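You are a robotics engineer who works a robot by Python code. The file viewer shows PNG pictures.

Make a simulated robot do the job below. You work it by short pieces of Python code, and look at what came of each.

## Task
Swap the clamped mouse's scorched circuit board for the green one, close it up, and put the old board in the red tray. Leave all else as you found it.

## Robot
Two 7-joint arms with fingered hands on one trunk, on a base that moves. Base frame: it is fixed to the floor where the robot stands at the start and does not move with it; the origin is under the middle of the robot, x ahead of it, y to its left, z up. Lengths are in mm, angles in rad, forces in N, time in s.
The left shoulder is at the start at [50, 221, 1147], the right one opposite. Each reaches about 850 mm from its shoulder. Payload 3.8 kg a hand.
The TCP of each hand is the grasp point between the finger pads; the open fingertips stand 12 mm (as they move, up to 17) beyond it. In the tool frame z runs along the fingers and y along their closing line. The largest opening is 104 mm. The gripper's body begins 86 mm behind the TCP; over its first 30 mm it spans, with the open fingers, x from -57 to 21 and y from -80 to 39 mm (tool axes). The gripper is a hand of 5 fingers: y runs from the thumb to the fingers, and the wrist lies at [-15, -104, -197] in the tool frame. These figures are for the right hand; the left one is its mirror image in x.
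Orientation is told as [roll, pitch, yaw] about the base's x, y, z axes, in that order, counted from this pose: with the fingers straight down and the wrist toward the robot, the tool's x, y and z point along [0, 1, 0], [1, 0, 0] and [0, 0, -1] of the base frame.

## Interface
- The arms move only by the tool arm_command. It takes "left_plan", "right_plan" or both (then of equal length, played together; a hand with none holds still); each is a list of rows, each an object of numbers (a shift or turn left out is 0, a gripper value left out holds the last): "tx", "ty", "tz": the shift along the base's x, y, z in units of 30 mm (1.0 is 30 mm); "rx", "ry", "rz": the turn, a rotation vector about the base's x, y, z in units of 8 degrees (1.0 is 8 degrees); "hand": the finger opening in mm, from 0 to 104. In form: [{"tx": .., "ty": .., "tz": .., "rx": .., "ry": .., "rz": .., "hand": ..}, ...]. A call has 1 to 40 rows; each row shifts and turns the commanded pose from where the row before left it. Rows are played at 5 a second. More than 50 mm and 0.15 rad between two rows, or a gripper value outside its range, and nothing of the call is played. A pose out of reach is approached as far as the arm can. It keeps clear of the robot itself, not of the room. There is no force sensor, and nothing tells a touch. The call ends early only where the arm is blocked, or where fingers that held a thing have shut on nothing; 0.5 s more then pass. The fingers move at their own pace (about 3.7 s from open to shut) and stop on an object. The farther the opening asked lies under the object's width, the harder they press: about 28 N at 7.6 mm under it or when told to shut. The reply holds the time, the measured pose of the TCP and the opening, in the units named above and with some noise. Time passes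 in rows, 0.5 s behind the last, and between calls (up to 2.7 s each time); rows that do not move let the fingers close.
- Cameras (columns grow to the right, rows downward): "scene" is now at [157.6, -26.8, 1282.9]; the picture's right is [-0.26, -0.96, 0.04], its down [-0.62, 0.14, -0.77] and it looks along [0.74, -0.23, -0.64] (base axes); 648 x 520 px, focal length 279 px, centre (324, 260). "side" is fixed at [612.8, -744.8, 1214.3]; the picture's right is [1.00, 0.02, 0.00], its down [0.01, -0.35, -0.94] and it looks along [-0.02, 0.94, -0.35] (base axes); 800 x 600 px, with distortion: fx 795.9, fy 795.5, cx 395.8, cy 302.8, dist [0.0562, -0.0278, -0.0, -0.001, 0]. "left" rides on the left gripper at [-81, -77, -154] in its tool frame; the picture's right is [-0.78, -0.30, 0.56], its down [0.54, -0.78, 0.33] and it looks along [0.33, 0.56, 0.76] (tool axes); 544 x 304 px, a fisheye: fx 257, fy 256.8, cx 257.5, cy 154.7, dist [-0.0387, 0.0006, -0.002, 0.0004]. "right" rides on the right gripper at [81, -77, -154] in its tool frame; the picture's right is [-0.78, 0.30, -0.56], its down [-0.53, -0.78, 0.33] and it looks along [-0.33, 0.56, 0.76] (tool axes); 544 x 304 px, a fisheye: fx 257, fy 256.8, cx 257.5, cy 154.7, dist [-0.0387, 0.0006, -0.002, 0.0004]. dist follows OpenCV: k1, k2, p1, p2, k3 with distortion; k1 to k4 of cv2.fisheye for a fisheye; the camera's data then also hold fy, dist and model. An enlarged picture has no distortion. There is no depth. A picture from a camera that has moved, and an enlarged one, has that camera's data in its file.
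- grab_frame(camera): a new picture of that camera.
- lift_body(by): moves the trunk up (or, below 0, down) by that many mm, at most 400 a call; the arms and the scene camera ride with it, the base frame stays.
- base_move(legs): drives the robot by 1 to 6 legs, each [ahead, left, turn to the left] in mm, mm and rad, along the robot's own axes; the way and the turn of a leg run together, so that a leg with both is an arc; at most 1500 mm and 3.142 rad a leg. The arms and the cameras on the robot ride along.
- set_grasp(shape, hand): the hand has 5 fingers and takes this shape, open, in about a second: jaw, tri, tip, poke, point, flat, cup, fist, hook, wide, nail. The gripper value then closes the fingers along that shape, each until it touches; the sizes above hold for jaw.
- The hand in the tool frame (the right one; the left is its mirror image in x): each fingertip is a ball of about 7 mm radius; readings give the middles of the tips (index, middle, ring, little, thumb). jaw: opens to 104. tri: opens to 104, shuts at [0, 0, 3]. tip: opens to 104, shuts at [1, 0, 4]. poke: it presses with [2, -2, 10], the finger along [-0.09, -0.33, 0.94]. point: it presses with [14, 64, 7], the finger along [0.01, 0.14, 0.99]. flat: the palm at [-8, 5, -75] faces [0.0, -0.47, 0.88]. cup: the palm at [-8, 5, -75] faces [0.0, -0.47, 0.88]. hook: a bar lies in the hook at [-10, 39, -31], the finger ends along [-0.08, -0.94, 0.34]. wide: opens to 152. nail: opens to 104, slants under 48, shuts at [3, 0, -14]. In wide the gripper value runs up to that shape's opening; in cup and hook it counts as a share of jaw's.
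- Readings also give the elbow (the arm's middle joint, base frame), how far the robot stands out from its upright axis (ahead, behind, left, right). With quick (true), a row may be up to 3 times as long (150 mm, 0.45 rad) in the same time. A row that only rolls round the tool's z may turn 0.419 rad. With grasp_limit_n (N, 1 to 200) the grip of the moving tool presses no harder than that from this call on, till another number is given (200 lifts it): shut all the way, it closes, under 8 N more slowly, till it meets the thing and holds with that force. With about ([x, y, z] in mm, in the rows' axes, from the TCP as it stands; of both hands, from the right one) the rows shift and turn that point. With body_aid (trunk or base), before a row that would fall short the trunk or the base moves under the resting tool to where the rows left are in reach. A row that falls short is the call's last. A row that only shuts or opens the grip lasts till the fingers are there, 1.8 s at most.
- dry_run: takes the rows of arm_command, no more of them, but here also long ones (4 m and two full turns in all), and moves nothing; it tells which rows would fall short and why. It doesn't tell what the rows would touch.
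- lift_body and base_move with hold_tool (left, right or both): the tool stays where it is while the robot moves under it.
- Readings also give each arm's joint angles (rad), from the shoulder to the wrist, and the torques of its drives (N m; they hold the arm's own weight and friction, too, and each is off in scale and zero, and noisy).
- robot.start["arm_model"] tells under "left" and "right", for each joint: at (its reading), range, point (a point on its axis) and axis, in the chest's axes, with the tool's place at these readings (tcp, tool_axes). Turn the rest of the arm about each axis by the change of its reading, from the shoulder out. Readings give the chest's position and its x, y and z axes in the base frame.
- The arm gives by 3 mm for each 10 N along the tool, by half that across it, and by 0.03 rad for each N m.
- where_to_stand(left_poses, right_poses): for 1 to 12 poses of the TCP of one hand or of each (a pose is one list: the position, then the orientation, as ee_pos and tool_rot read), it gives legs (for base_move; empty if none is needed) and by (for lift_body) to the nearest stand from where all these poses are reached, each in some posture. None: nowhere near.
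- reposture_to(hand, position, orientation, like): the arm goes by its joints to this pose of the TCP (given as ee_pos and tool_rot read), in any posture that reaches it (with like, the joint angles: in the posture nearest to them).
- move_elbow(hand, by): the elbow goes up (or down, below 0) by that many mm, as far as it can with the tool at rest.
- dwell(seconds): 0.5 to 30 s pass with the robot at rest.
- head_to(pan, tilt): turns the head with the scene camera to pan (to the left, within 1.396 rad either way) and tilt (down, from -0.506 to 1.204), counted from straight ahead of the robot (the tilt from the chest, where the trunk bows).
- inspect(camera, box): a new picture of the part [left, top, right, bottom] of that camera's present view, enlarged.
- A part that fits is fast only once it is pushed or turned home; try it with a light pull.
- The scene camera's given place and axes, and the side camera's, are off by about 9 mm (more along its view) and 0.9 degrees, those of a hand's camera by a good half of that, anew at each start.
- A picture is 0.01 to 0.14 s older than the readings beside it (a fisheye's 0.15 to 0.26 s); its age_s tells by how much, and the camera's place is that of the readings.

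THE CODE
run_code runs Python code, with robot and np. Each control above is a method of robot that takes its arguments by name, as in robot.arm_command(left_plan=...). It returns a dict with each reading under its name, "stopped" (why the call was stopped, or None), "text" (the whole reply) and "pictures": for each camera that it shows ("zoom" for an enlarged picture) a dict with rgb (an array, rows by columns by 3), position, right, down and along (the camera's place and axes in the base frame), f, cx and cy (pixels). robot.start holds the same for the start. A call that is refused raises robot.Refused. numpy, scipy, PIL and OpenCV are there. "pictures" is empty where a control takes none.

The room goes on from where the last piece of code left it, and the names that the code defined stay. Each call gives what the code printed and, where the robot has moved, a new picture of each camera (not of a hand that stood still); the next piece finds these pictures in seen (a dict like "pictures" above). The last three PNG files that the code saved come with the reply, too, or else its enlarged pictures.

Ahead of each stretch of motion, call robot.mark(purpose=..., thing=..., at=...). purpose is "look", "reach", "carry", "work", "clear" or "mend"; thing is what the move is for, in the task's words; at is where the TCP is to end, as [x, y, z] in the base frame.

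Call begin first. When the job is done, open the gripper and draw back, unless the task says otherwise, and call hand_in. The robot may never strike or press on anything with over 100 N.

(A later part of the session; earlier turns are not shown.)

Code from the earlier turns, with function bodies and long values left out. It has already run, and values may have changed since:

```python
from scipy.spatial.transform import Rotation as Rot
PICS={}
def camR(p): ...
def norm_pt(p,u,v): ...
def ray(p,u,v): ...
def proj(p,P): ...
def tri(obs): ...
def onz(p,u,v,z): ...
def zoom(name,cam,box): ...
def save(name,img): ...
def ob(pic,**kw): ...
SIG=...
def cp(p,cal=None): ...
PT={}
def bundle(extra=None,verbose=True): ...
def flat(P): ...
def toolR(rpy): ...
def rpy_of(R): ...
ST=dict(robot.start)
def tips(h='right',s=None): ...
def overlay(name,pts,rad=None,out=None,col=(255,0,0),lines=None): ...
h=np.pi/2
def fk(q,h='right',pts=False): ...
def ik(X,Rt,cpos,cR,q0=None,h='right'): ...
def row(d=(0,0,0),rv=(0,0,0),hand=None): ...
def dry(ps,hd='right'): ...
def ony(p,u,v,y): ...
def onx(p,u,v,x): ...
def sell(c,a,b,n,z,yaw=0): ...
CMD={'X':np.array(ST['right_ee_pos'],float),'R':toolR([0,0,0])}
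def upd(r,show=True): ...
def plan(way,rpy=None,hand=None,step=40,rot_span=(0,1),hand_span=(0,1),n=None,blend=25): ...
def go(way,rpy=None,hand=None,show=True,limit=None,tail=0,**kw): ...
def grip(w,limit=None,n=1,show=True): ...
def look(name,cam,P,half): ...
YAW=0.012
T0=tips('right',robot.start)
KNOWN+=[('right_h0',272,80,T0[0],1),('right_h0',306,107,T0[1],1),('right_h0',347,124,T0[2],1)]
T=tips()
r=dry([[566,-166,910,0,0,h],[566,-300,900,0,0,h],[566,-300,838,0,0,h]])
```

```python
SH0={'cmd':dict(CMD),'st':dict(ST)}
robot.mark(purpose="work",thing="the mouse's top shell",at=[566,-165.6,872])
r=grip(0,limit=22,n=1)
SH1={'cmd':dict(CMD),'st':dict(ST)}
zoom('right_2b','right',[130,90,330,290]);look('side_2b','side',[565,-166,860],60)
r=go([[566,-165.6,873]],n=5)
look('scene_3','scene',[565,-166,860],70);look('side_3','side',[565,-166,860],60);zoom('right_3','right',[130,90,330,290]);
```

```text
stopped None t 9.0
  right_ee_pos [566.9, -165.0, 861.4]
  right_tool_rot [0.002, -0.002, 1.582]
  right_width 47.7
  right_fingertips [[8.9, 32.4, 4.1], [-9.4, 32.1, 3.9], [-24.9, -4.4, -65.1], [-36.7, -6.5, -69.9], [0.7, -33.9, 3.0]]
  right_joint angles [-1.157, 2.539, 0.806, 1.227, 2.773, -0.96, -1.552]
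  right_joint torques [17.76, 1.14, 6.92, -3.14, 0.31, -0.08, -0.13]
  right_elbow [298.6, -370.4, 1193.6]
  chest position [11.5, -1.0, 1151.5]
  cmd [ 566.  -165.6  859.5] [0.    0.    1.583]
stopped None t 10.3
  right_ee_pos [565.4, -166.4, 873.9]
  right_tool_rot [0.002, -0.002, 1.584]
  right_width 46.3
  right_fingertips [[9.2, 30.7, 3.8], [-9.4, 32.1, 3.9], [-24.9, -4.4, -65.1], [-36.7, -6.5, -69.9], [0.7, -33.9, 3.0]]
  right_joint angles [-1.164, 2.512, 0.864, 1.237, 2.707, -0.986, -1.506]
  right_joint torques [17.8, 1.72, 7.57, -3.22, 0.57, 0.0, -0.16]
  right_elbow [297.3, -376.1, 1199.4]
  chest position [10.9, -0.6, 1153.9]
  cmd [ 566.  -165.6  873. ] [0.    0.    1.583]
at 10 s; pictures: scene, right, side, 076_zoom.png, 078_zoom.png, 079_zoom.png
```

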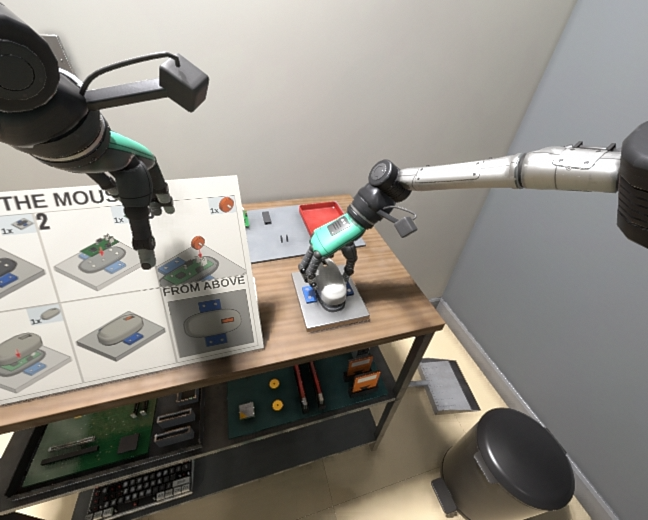

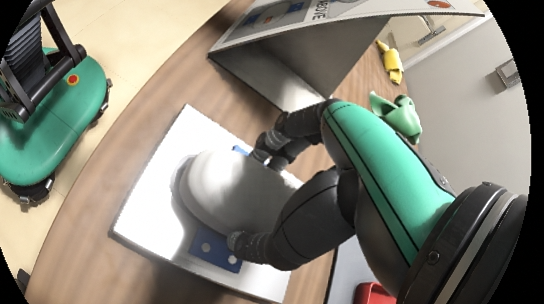

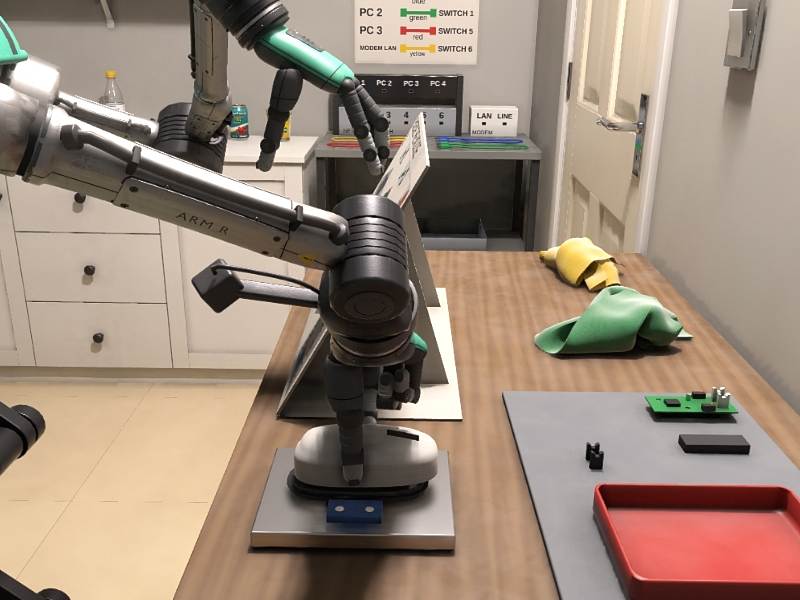

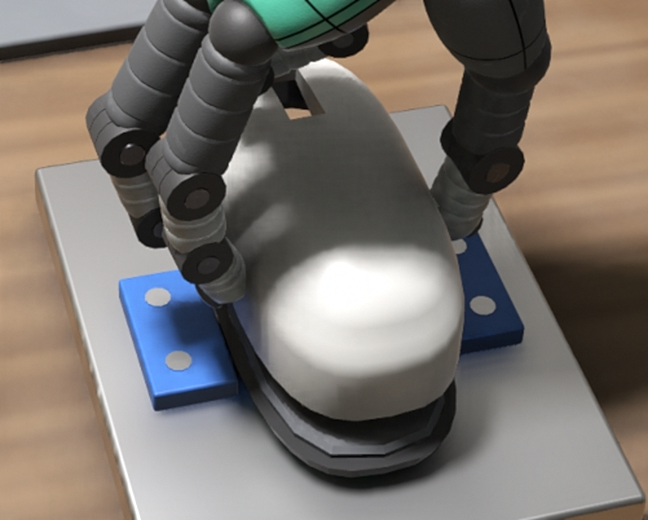

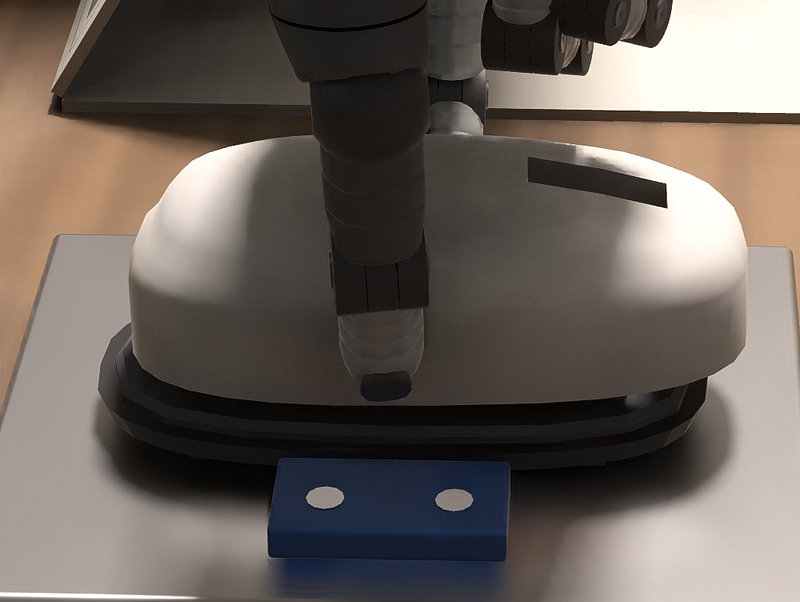

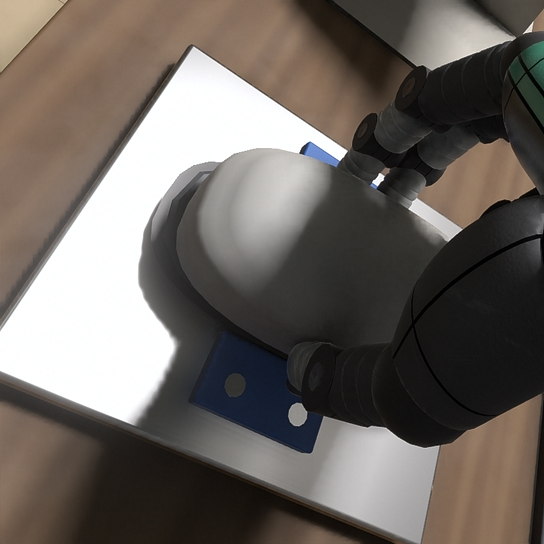

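```python
save('cmp1',np.hstack([PICS['right_2']['rgb'],PICS['right_2b']['rgb'],PICS['right_3']['rgb']]))
save('cmp2',np.hstack([PICS['side_2b']['rgb'],PICS['side_3']['rgb']]))
def bright(img,g=0.55): return (255*(img/255.)**g).astype(np.uint8)
z=zoom('right_3f','right',[225,115,305,195]);z2=zoom('right_3t','right',[200,205,280,285]);save('cmp3',bright(np.hstack([z['rgb'],z2['rgb']])))
```

```text
at 10 s; pictures: cmp1.png, cmp2.png, cmp3.png
```

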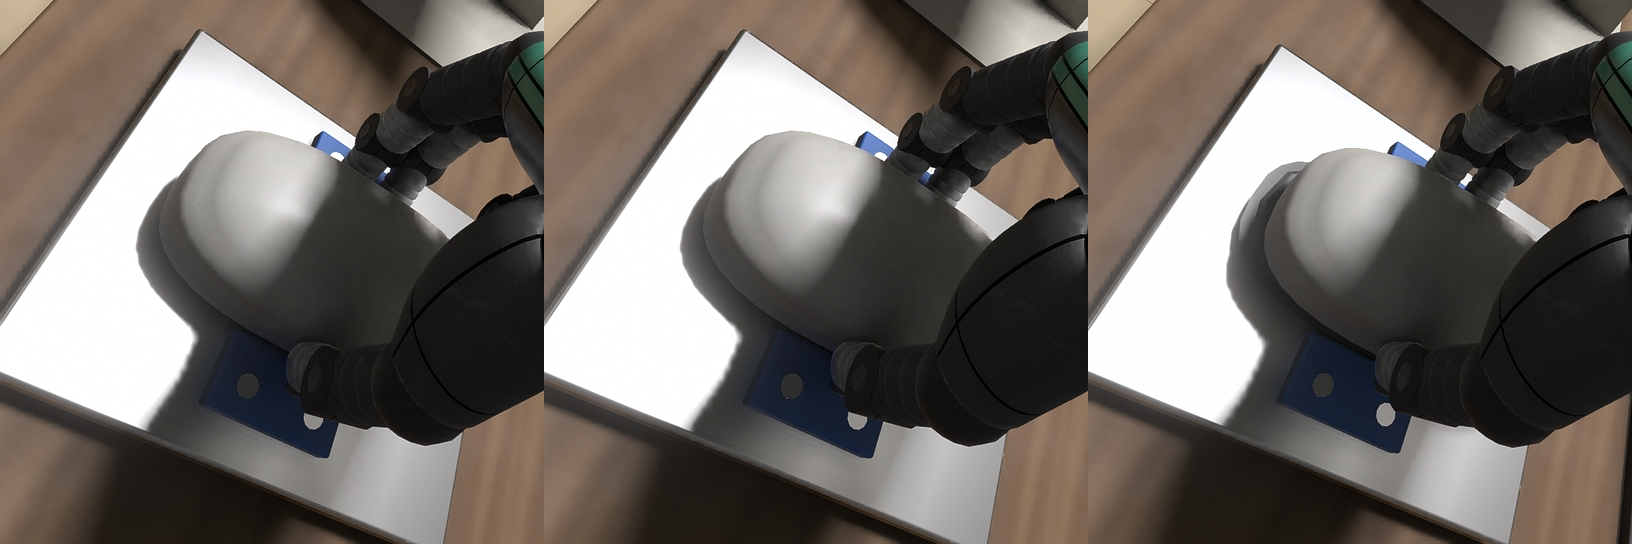

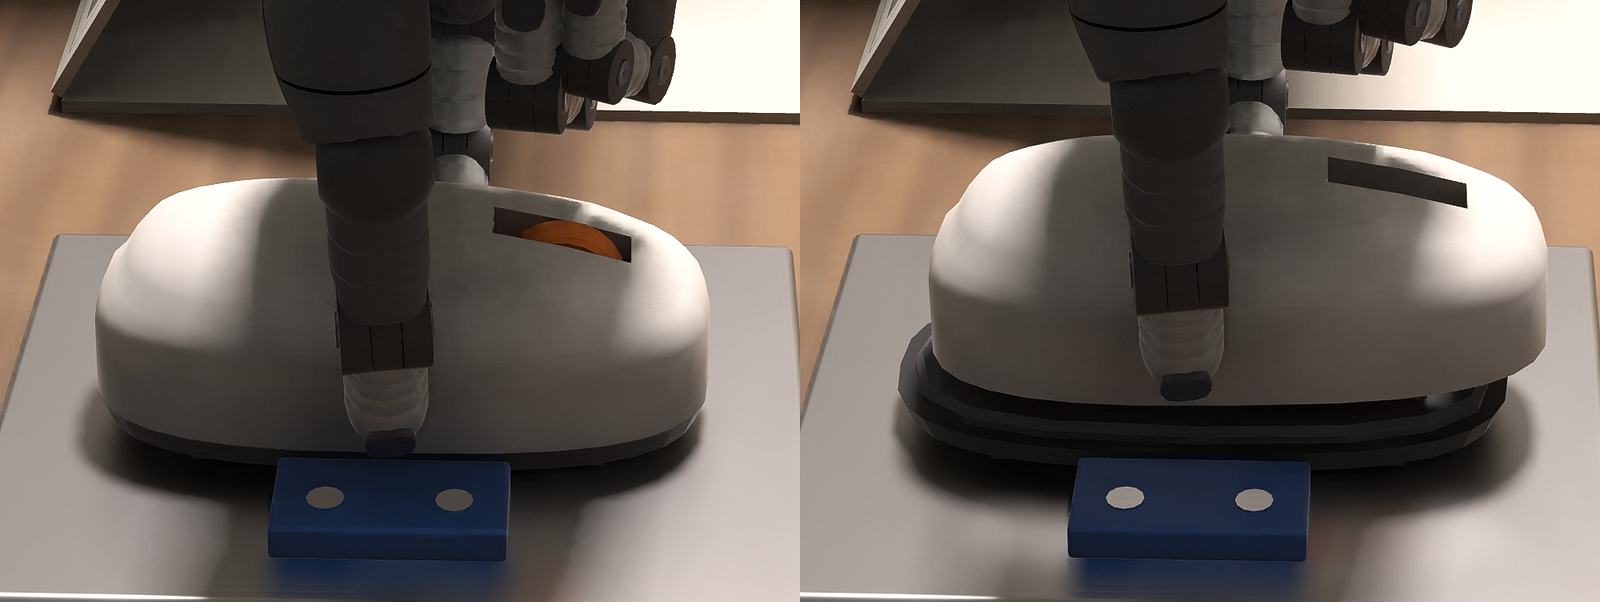

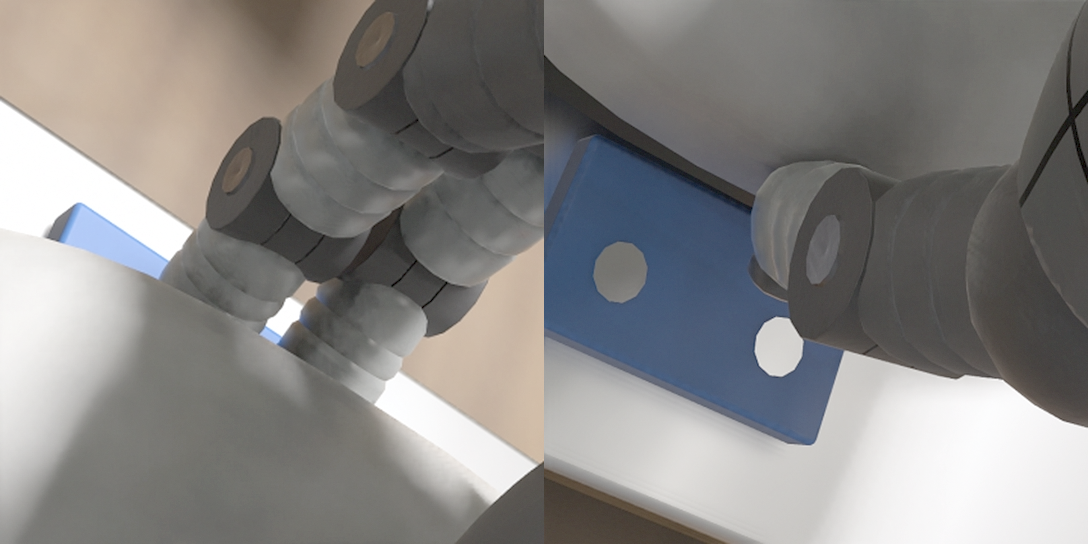

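```python
for p in ([620,-300,910,0,0,h],[580,-300,910,0,0,h],[600,-300,838,0,0,1.0],[520,-300,838,0,0,h]):
    print(p,dry([[566,-166,910,0,0,h],p])['text'].split('\n')[0])
robot.mark(purpose="carry",thing="the mouse's top shell",at=[566,-165.6,910])
r=go([[566,-165.6,910]],n=5,limit=10)
look('side_4','side',[565,-166,870],65);zoom('right_4','right',[130,90,330,290]);
save('cmp1',np.hstack([PICS['right_3']['rgb'],PICS['right_4']['rgb']]));save('cmp2',bright(PICS['side_4']['rgb']))
```

```text
[620, -300, 910, 0, 0, 1.5707963267948966] right hand would fall short: row 2 (row 2: joint 1, 2, 5 at its end (1 is at the shoulder); short by 39.0 mm and 0.0 rad; another posture of the arm reaches the last pose; with body_aid the robot looks for a place from which the rows are in reach)
[580, -300, 910, 0, 0, 1.5707963267948966] every row is in reach
[600, -300, 838, 0, 0, 1.0] every row is in reach
[520, -300, 838, 0, 0, 1.5707963267948966] every row is in reach
stopped None t 11.7
  right_ee_pos [566.2, -165.2, 913.3]
  right_tool_rot [0.002, -0.002, 1.584]
  right_width 49.9
  right_fingertips [[9.2, 30.7, 3.8], [-9.4, 32.1, 3.9], [-24.9, -4.4, -65.1], [-36.8, -5.4, -70.2], [1.3, -35.3, 3.4]]
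  right_joint angles [-1.122, 2.48, 0.93, 1.258, 2.642, -1.047, -1.426]
  right_joint torques [17.23, 2.38, 7.81, -3.49, 0.59, 0.04, -0.09]
  right_elbow [289.2, -381.7, 1205.9]
  chest position [11.2, -0.6, 1153.7]
  cmd [ 566.  -165.6  910. ] [0.    0.    1.583]
at 12 s; pictures: scene, right, side, cmp1.png, cmp2.png
```

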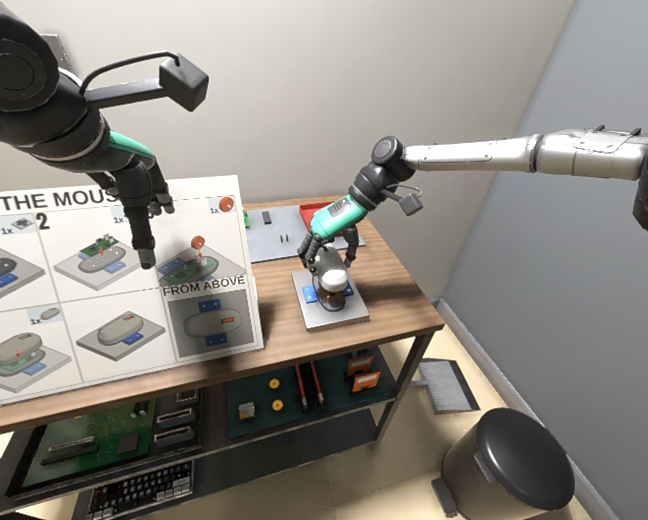

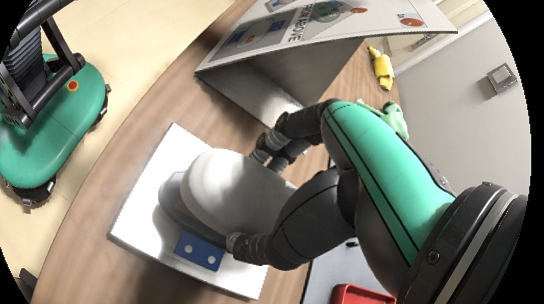

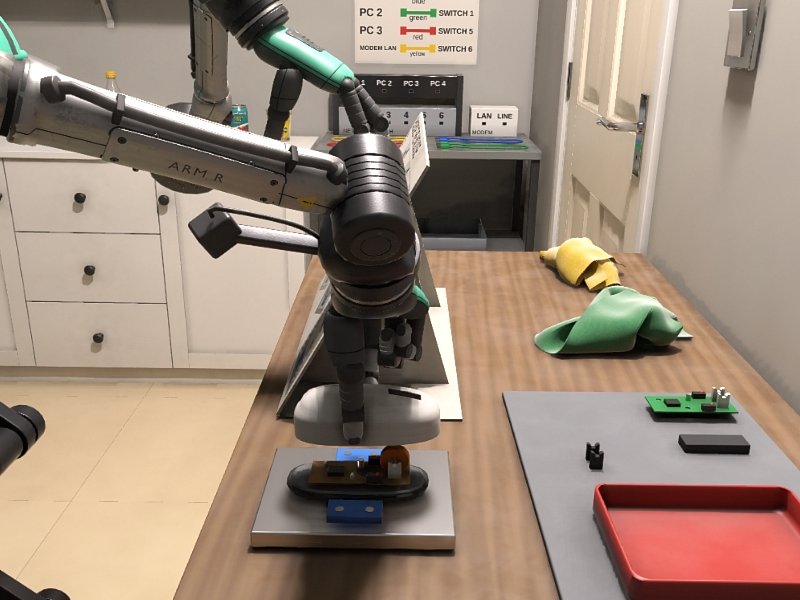

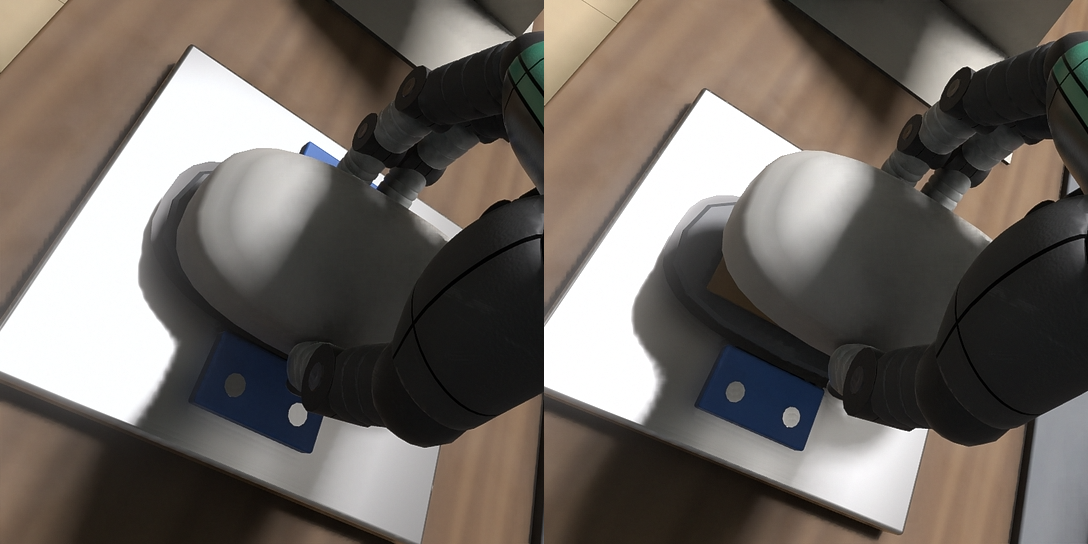

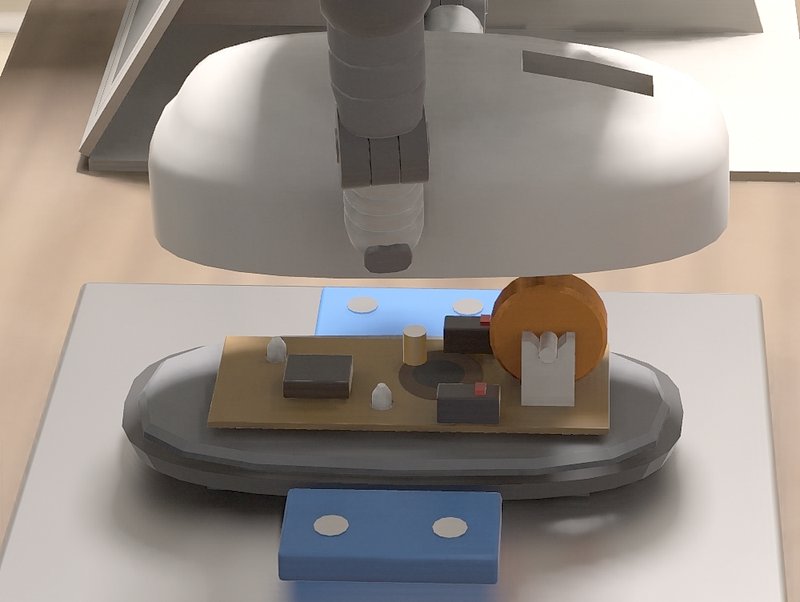

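```python
z=zoom('side_in','side',[295,425,428,525]);save('a',bright(z['rgb']))
z=zoom('scene_in','scene',[300,275,362,325]);save('b',bright(z['rgb']))
z=zoom('right_in','right',[150,165,245,260]);save('c',bright(z['rgb']))
```

```text
at 12 s; pictures: a.png, b.png, c.png
```

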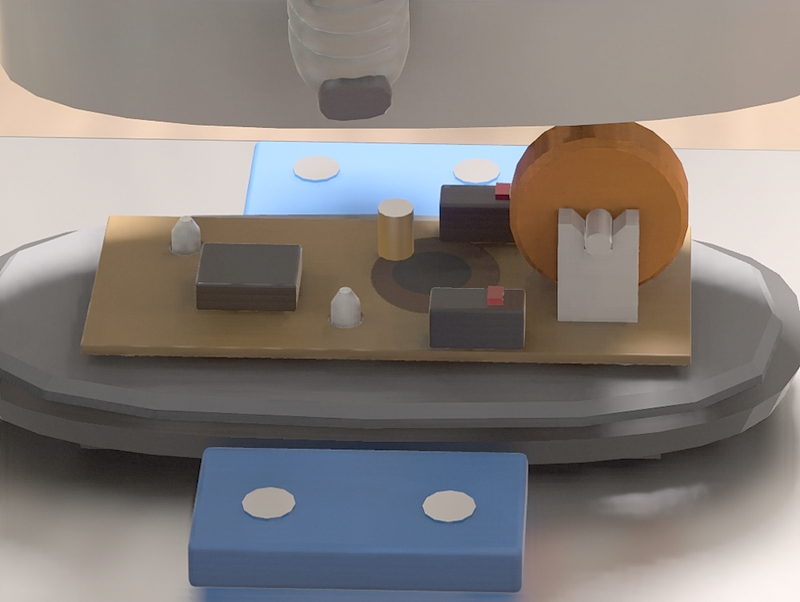

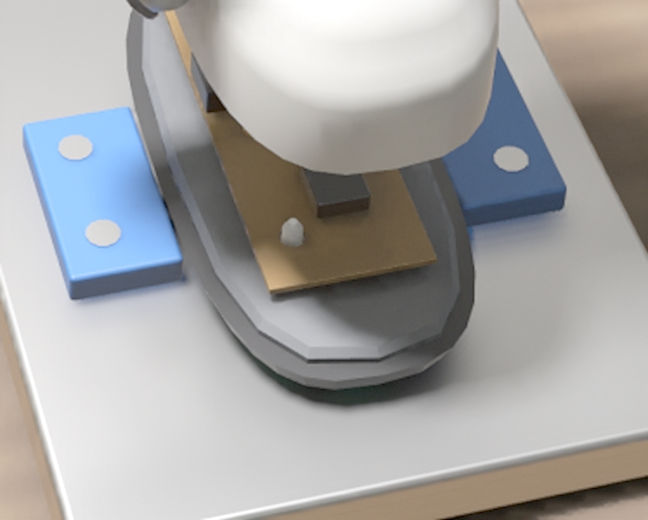

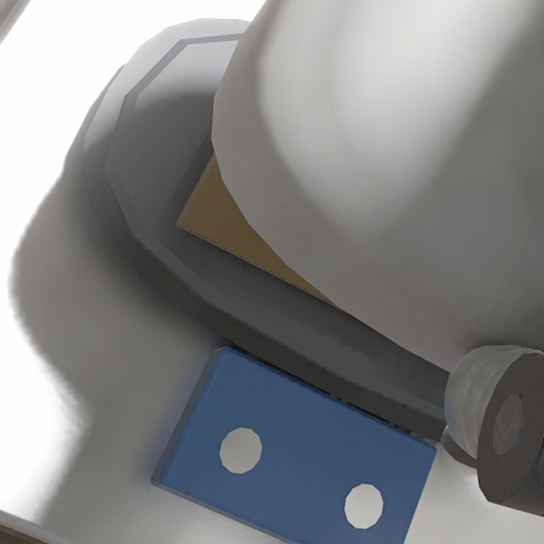

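```python
ob('side_in',ob_mm=(82,346),ob_mp=(108,216),ob_pm=(692,356),pinA=(186,219),pinB=(345,291),scr_mm=(269,502.5),scr_pm=(449,506),scr_mp=(316.5,168.5),scr_pp=(477,171))
ob('scene_in',ob_mm=(436,260),ob_mp=(269,290),pinA=(291,220),scr_mp=(103,233),scr_pp=(75.5,148),scr_mm=(511,159))
ob('right_in',ob_mm=(178,222),scr_mm=(240.5,451),scr_pm=(364,506.5))
bundle(flat)
S=cp('side_in');zb=PT['ob_mm'][2]
for n,uv in dict(pm=(692,356),pinAb=(186,247),pinBb=(345,321),forkL=(558,320),forkR=(638,321.5),swL=(430,347),swR=(524,348.5),sw2L=(441,240),led=(395,251),chipL=(198,308),chipR=(295,310)).items(): print(n,onz(S,*uv,zb))
yf=onz(S,558,320,zb)[1]
for n,uv in dict(forktop=(559,224),axle=(599,242)).items(): print(n,ony(S,*uv,yf))
for n,uv in dict(wL=(511,215),wR=(688,215),wT=(600,142)).items(): print(n,ony(S,*uv,-169.3))
print('switch top',ony(S,430,316,onz(S,430,347,zb)[1]))
print('step edge',[ony(S,360,417,y) for y in(-190,-192,-194)])
```

```text
pl_pp [ 644.3 -101.3  836.1] []
pl_pm [ 645.9 -229.3  836.1] []
pl_mm [ 487.5 -231.1  836.1] [('left_pl', 2.2), ('right_1', 1.7)]
pl_mp [ 485.6 -103.   836.1] [('left_pl', 1.9), ('right_1', 1.1)]
scr_mm [ 554.9 -209.3  844. ] [('right_1', 1.7), ('right_in', 1.4)]
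scr_pm [ 579.  -209.1  844.1] [('right_1', 1.2), ('right_in', 1.7)]
slot_mp [ 583.7 -161.   878.4] [('right_1', 1.0)]
slot_pp [ 610.4 -160.9  872.5] []
slot_mm [ 583.8 -170.6  878.2] []
slot_pm [ 610.5 -170.6  872.1] []
scr_mp [ 553.2 -123.2  844.2] [('left_pl', 1.0), ('right_1', 0.7)]
scr_pp [ 577.2 -123.   844.2] [('left_pl', 1.2), ('right_1', 1.0)]
mat_mm [ 723.5 -318.2  825. ] []
blk_mm [866.7 -82.8 838.2] [('right_mat', 0.9), ('scene_mat', 0.8)]
blk_mp [866.6 -63.  838.2] []
blk_pp [925.4 -61.8 838.6] []
blk_pm [925.9 -81.3 838.2] []
gb_mm [854.8 -20.6 840.3] []
gb_pm [938.  -18.3 840.4] []
ob_mm [ 526.8 -182.9  850.7] [('right_in', 1.0)]
ob_mp [ 525.8 -149.4  851.1] []
pinA [ 538.1 -157.1  855.6] []
known [('side_rh0', 0.9), ('side_rh0', 1.0), ('side_rh0', 1.4), ('side_lh0', 1.2), ('side_lh0', 0.2), ('scene_rh0', 0.4), ('scene_rh0', 0.9), ('scene_rh0', 0.7), ('scene_rh0', 0.3), ('scene_1', 1.1), ('scene_1', 0.7), ('side_1', 1.2), ('side_1', 1.4), ('right_1', 2.5), ('right_1', 2.3), ('right_1', 1.4), ('right_h0', 0.6), ('right_h0', 1.4), ('right_h0', 1.3)]
scene [-1.2 -1.2 21. ] [-0.11  0.24 -0.48]
side [ 2.1  3.1 -6.7] [ 0.56 -0.39 -0.56]
right [1.9 3.3 0.1] [0.23 0.08 0.47]
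left [-4.5  1.8  8.6] [-0.12 -0.67  0.07]
pm [ 610.5 -181.9  850.7]
pinAb [ 537.9 -156.8  850.7]
pinBb [ 562.2 -175.2  850.7]
forkL [ 591.8 -173.6  850.7]
forkR [ 602.9 -173.5  850.7]
swL [ 574.4 -181.2  850.7]
swR [ 587.4 -181.   850.7]
sw2L [ 574.1 -153.3  850.7]
led [ 567.8 -156.6  850.7]
chipL [ 541.4 -172.8  850.7]
chipR [ 555.  -172.7  850.7]
forktop [ 591.8 -173.6  866. ]
axle [ 597.4 -173.6  863.3]
wL [ 585.  -169.3  864.7]
wR [ 609.6 -169.3  865.3]
wT [ 597.3 -169.3  876.5]
switch top [ 574.5 -181.2  855.6]
step edge [array([ 565.4, -190. ,  845. ]), array([ 565.6, -192. ,  846.3]), array([ 565.8, -194. ,  847.6])]
at 12 s; pictures: none, as the robot has not moved
```

```python
rows,_,_=plan([[525,-300,910],[525,-300,848]],step=40,blend=45)
print(robot.dry_run(right_plan=rows+[row((0,0,-10))])['text'].split('\n')[0])
robot.mark(purpose="carry",thing="the mouse's top shell",at=[525,-300,840])
rows+=[row((0,0,-3)),row((0,0,-3)),row((0,0,-2))]
r=robot.arm_command(right_plan=rows);CMD['X']=np.array([525,-300,840.]);upd(r)
look('side_5','side',[532,-300,845],60);look('scene_5','scene',[532,-300,845],70);zoom('right_5','right',[130,90,330,290]);
```

```text
every row is in reach
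stopped None t 14.2
  right_ee_pos [525.3, -298.2, 840.5]
  right_tool_rot [0.002, -0.002, 1.584]
  right_width 50.0
  right_fingertips [[8.8, 31.9, 4.0], [-9.4, 32.1, 3.9], [-24.9, -4.4, -65.1], [-36.8, -5.4, -70.2], [1.3, -35.3, 3.4]]
  right_joint angles [-1.18, 2.229, 0.817, 1.265, 2.646, -1.089, -1.717]
  right_joint torques [15.67, 3.28, 7.16, -2.97, 0.59, -0.15, -0.22]
  right_elbow [243.5, -439.7, 1177.2]
  chest position [11.1, -0.6, 1153.7]
  cmd [ 525. -300.  840.] [0.    0.    1.583]
at 14 s; pictures: scene, right, side, 098_zoom.png, 100_zoom.png, 101_zoom.png
```

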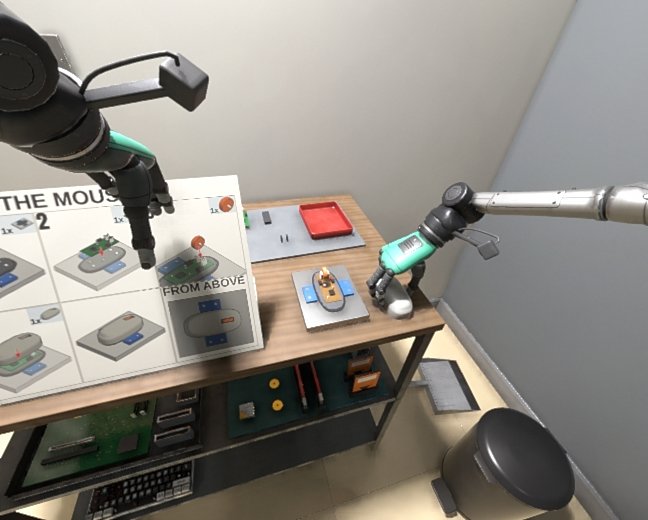

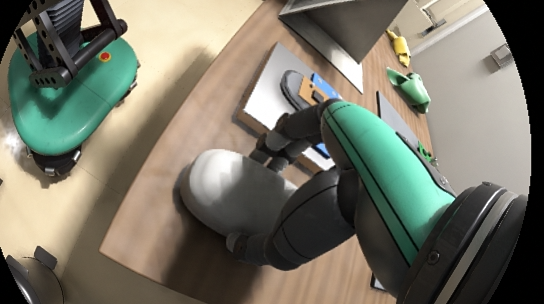

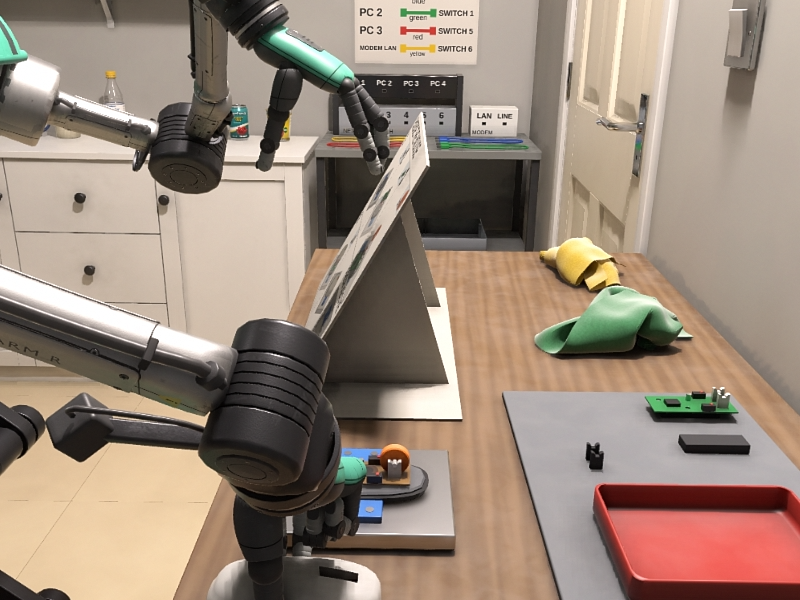

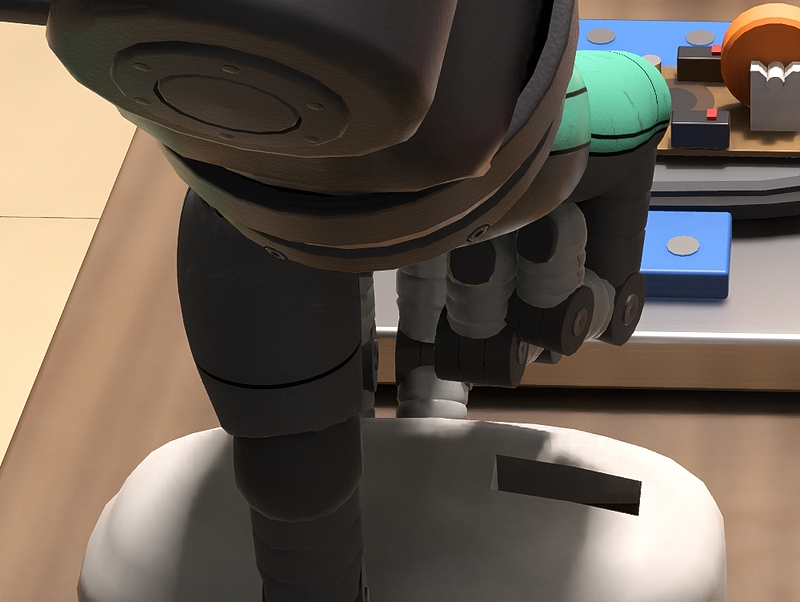

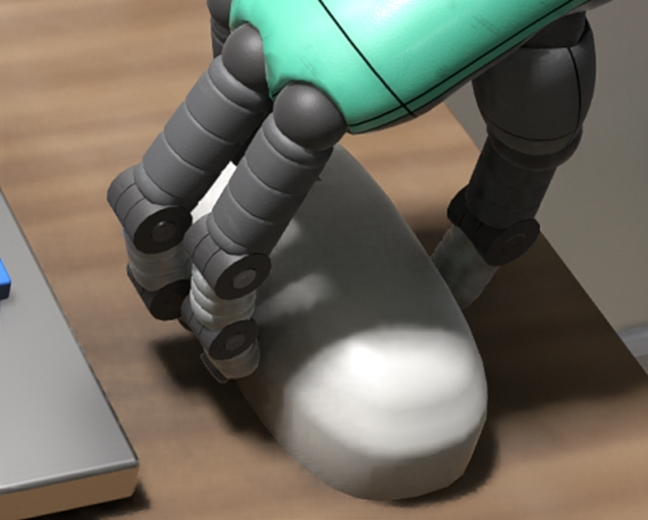

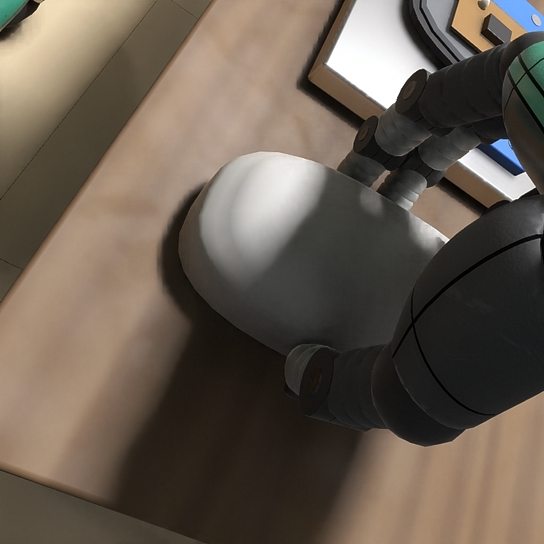

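```python
z=zoom('scene_open','scene',[298,260,364,313])
robot.mark(purpose="clear",thing="the mouse's top shell",at=[525,-300,895])
grip(76,show=False)
r=go([[525,-300,895]],step=25)
def Rp(pitch,yaw=YAW,roll=0):  # closing line along y, wrist leaning toward the robot by pitch
    return (Rot.from_euler('z',yaw)*Rot.from_euler('x',roll)*Rot.from_euler('y',-pitch)).as_matrix()@toolR([0,0,h])
def chest(bx,by,th):
    Rz=Rot.from_euler('z',th).as_matrix(); return np.array([bx,by,0])+Rz@np.array([12,0,1153.]),Rz@np.array(robot.start['chest axes']).T
for st in [(115,0,.61),(115,0,.75),(115,-30,.7)]:
    c0,cR=chest(*st);print(st,(c0+cR@[39.7,-221,0]).round())
    for nm,X,pt in [('shell',[533,-300,840],0),('shell2',[566,-166,860],0),('wheel',[597,-166,877],0),('rest',[778,-107,860],0),('board',[580,-166,859],.3),('tray',[835,-235,845],.3),('G',[909,-2,848],.3),('Gup',[900,-10,880],.3),('G2',[909,-2,848],.42)]:
        q,e,mg,P=ik(X,Rp(pt),c0,cR,q0=[0,1.3,0.3,2,1.5,-1.2,-1]); print('  ',nm,round(e,1),q.round(2),mg.min().round(2),mg.argmin()+1,P[3].round())
```

```text
stopped None t 17.0
  right_ee_pos [525.7, -301.3, 894.6]
  right_tool_rot [0.0, -0.002, 1.584]
  right_width 76.9
  right_fingertips [[8.3, 44.7, 4.7], [-8.5, 45.0, 3.9], [-24.7, -7.0, -55.6], [-36.1, -8.5, -61.4], [0.2, -46.7, 2.8]]
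  right_joint angles [-1.031, 2.206, 0.78, 1.314, 2.639, -1.157, -1.648]
  right_joint torques [14.1, 4.51, 7.79, -3.03, 0.63, -0.16, -0.06]
  right_elbow [234.1, -443.1, 1200.7]
  chest position [11.4, 0.1, 1152.3]
  cmd [ 525. -300.  895.] [0.    0.    1.583]
(115, 0, 0.61) [ 284. -152. 1147.]
   shell 0.0 [-0.79  0.5   1.17  2.01  1.69 -1.69 -1.43] 0.31 6 [ 223. -394.  993.]
   shell2 0.0 [-0.63  0.67  0.91  2.21  1.6  -1.53 -1.04] 0.31 4 [ 287. -394.  982.]
   wheel 0.0 [-0.59  0.8   0.91  2.11  1.66 -1.52 -1.01] 0.4 4 [ 321. -400.  996.]
   rest 0.0 [ 0.5   1.24 -0.29  1.35  1.84 -1.3  -1.17] 0.71 6 [ 491. -341. 1062.]
   board 0.0 [-0.59  0.44  0.94  2.35  1.41 -1.45 -1.25] 0.17 4 [ 239. -361.  947.]
   tray 0.0 [ 0.14  1.18  0.22  1.15  1.76 -1.28 -1.63] 0.73 6 [ 464. -358. 1041.]
   G 0.0 [ 1.11  0.82 -0.63  0.8   1.51 -1.14 -1.41] 0.77 4 [ 553. -209. 1047.]
   Gup 0.0 [ 1.09  0.9  -0.63  0.94  1.53 -1.18 -1.32] 0.83 6 [ 550. -232. 1054.]
   G2 0.0 [ 0.95  0.86 -0.5   1.    1.42 -1.05 -1.38] 0.96 6 [ 539. -232. 1027.]
(115, 0, 0.75) [ 303. -127. 1147.]
   shell 0.0 [-0.85  0.33  1.31  2.    1.7  -1.74 -1.51] 0.26 6 [ 225. -365.  994.]
   shell2 0.0 [-0.72  0.47  1.1   2.23  1.61 -1.61 -1.11] 0.28 4 [ 277. -362.  975.]
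   wheel 0.0 [-0.69  0.59  1.12  2.15  1.65 -1.6  -1.07] 0.37 4 [ 313. -371.  985.]
   rest 0.0 [-0.2   1.21  0.46  1.44  1.81 -1.34 -1.17] 0.67 6 [ 489. -334. 1054.]
   board 0.0 [-0.66  0.25  1.13  2.37  1.45 -1.51 -1.33] 0.15 4 [ 231. -327.  945.]
   tray 0.0 [-0.28  1.07  0.75  1.21  1.69 -1.35 -1.65] 0.66 6 [ 463. -342. 1028.]
   G 0.0 [ 0.81  1.03 -0.38  0.99  1.55 -1.13 -1.35] 0.87 6 [ 558. -223. 1039.]
   Gup 0.0 [ 0.77  1.11 -0.36  1.1   1.59 -1.16 -1.28] 0.85 6 [ 555. -244. 1052.]
   G2 0.0 [ 0.62  1.03 -0.21  1.15  1.46 -1.04 -1.34] 0.97 6 [ 543. -241. 1023.]
(115, -30, 0.7) [ 297. -166. 1147.]
   shell 0.0 [-0.81  0.37  1.22  2.09  1.67 -1.7  -1.41] 0.31 6 [ 224. -400.  987.]
   shell2 0.0 [-0.66  0.57  0.97  2.27  1.56 -1.54 -1.  ] 0.24 4 [ 292. -402.  973.]
   wheel 0.0 [-0.62  0.69  0.98  2.18  1.62 -1.54 -0.97] 0.34 4 [ 328. -409.  985.]
   rest 0.0 [ 0.16  1.26  0.05  1.43  1.82 -1.27 -1.11] 0.73 6 [ 500. -359. 1060.]
   board 0.0 [-0.61  0.33  0.98  2.41  1.36 -1.46 -1.22] 0.1 4 [ 243. -367.  941.]
   tray 0.0 [-0.14  1.12  0.53  1.26  1.71 -1.27 -1.57] 0.73 6 [ 465. -376. 1032.]
   G 0.0 [ 0.99  0.91 -0.55  0.92  1.5  -1.12 -1.32] 0.88 4 [ 562. -233. 1041.]
   Gup 0.0 [ 0.98  1.   -0.55  1.04  1.53 -1.15 -1.25] 0.86 6 [ 560. -254. 1052.]
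   G2 0.0 [ 0.83  0.94 -0.42  1.09  1.41 -1.02 -1.3 ] 0.99 6 [ 548. -253. 1024.]
at 17 s; pictures: scene, right, side, 103_zoom.png
```

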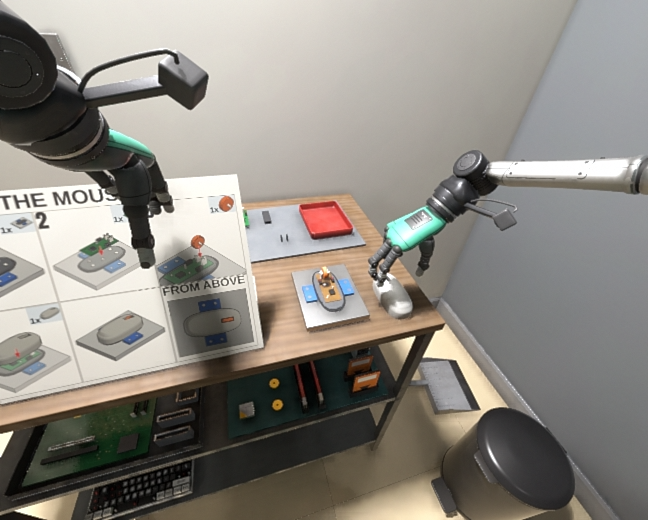

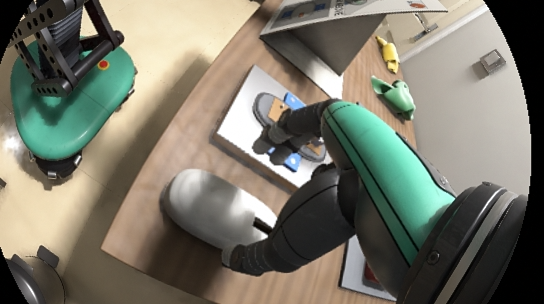

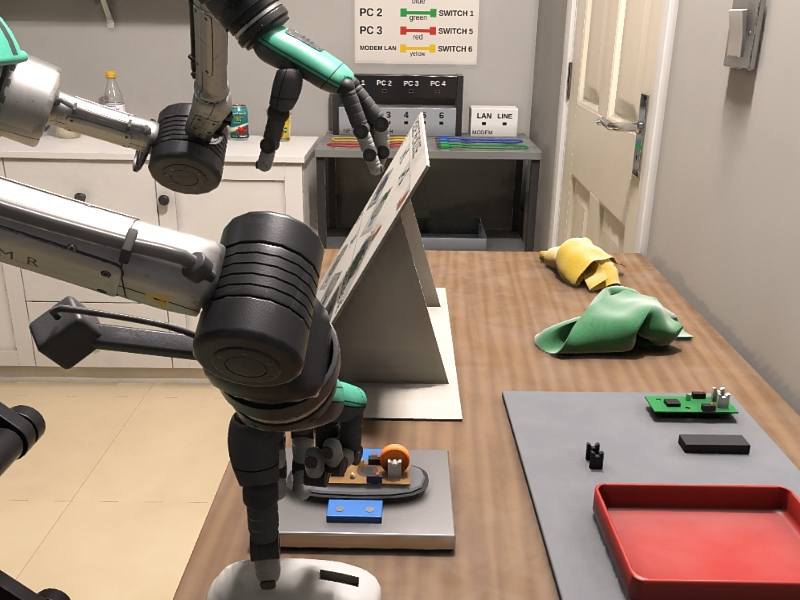

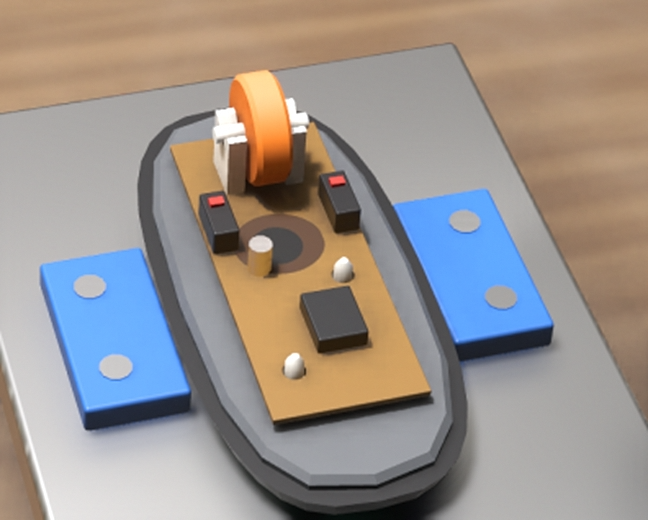

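```python
ob('scene_open',ob_mm=(430,392),ob_mp=(275,417),ob_pp=(170,146),ob_pm=(316,124),pinA=(293,355),pinB=(343,258),scr_mp=(116,367),scr_pp=(90,286.5),scr_mm=(501,297),scr_pm=(464.5,221.5),pl_pm=(453,43))
zoom('right_6','right',[150,55,340,245])
th=0.68;V=np.array([[np.sin(th),-(1-np.cos(th))],[1-np.cos(th),np.sin(th)]])/th
a,l=np.linalg.solve(V,[114,0])
robot.mark(purpose="reach",thing="the mouse's wheel",at=[597,-166,905])
r=upd(robot.base_move(legs=[[float(a),float(l),th]],hold_tool='right'));print(r['text'])
r=upd(robot.head_to(pan=-0.85,tilt=0.68),False)
```

```text
stopped None t 22.7
  right_ee_pos [513.9, -315.3, 894.5]
  right_tool_rot [0.002, 0.001, 1.555]
  right_width 76.9
  right_fingertips [[8.3, 44.7, 4.7], [-8.5, 45.0, 3.9], [-24.7, -7.0, -55.6], [-36.1, -8.5, -61.4], [0.2, -46.7, 2.8]]
  right_joint angles [-0.859, 0.438, 1.386, 2.077, 1.81, -1.801, -1.367]
  right_joint torques [-4.67, 6.68, 7.13, 1.95, 0.63, 0.07, -0.13]
  right_elbow [212.6, -392.2, 1006.5]
  chest position [121.8, 4.5, 1152.0]
  cmd [ 525. -300.  895.] [0.    0.    1.583]
time_s: 22.7
left_ee_pos: [464.4, 375.3, 1067.2]
left_tool_rot: [0.0, 0.001, 0.651]
left_width: 103.9
left_shape: jaw
left_fingertips: [[-6.6, 57.9, 2.3], [11.0, 58.6, 3.9], [27.7, 59.7, 0.1], [43.2, 57.1, -19.1], [0.2, -59.1, 0.9]]
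left_joint angles: [1.23, 0.414, -0.674, 1.974, 0.656, -2.011, 0.855]
left_joint torques: [13.58, 1.02, 5.89, 2.57, -0.54, 0.54, -0.17]
left_elbow: [159.9, 438.4, 1042.6]
right_ee_pos: [513.9, -315.3, 894.5]
right_tool_rot: [0.002, 0.001, 1.555]
right_width: 76.9
right_shape: tri
right_fingertips: [[8.3, 44.7, 4.7], [-8.5, 45.0, 3.9], [-24.7, -7.0, -55.6], [-36.1, -8.5, -61.4], [0.2, -46.7, 2.8]]
right_joint angles: [-0.859, 0.438, 1.386, 2.077, 1.81, -1.801, -1.367]
right_joint torques: [-4.67, 6.68, 7.13, 1.95, 0.63, 0.07, -0.13]
right_elbow: [212.6, -392.2, 1006.5]
trunk travel left (down, up): [-225.0, 231.0]
robot x, y, heading: [110.7, -0.6, 0.647]
stands out: [586.0, 361.0, 393.0, 644.0]
chest position: [121.8, 4.5, 1152.0]
chest axes: [[0.7883, 0.5989, -0.1412], [-0.605, 0.7963, -0.0002], [0.1123, 0.0856, 0.99]]
head pan, tilt: [-0.269, 0.559]
at 24 s; pictures: scene, right, left, side, 107_zoom.png
```

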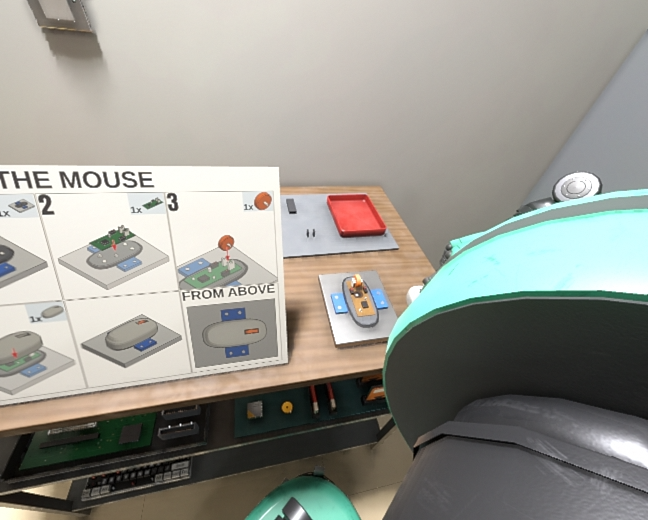

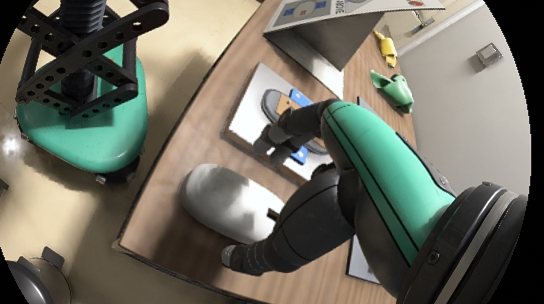

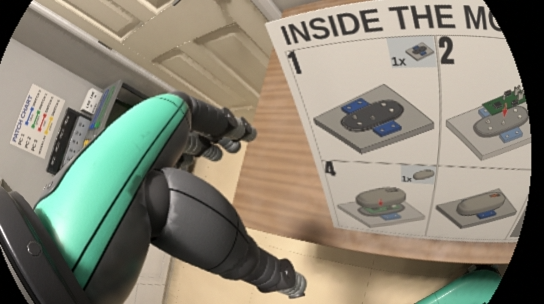

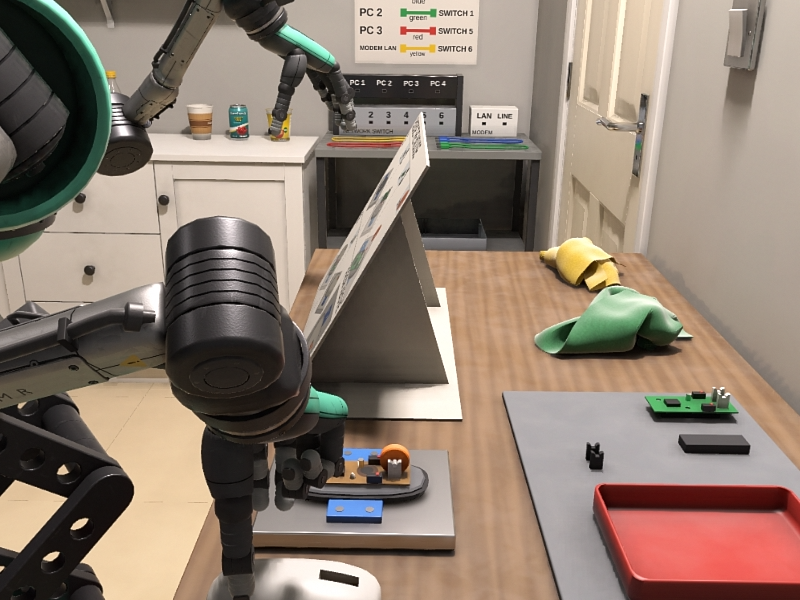

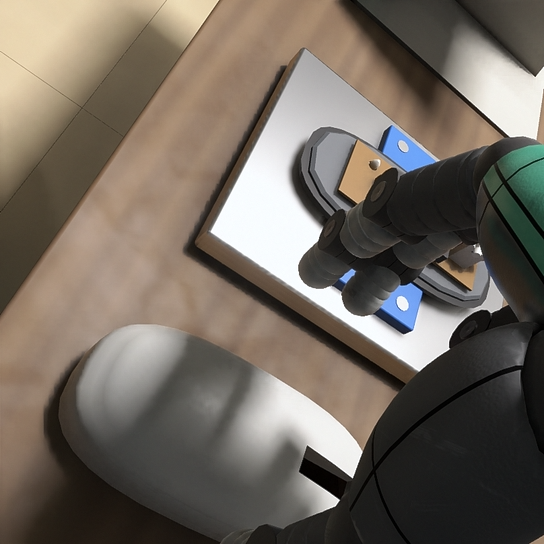

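```python
CMD['X']=np.array(ST['right_ee_pos'],float);CMD['R']=toolR([0,0,1.555])
def pose(X,R): return list(X)+list(rpy_of(R))
ps=[pose([597,-166,910],Rp(0)),pose([597,-166,877],Rp(0)),pose([778,-107,900],Rp(0)),pose([778,-107,858],Rp(0)),pose([580,-166,900],Rp(.25)),pose([580,-166,858],Rp(.25)),pose([835,-235,900],Rp(.25)),pose([835,-235,842],Rp(.25)),pose([835,-235,890],Rp(.25)),pose([909,-2,880],Rp(.25)),pose([909,-2,848],Rp(.25))]
print(dry(ps)['text'].split('\n')[0])
look('scene_7','scene',[567,-166,850],70);zoom('right_7','right',[150,55,340,245]);look('scene_7r','scene',[820,-120,835],90)
ks=['pl_pp','pl_pm','pl_mm','pl_mp','scr_mm','scr_pm','scr_mp','scr_pp','ob_mm','ob_mp','pinA','blk_mm','blk_mp','blk_pp','blk_pm']
for n in ['scene_7','right_7','scene_7r']: overlay(n,[PT[k] for k in ks])
```

```text
every row is in reach
at 24 s; pictures: scene, side, scene_7.png, right_7.png, scene_7r.png
```

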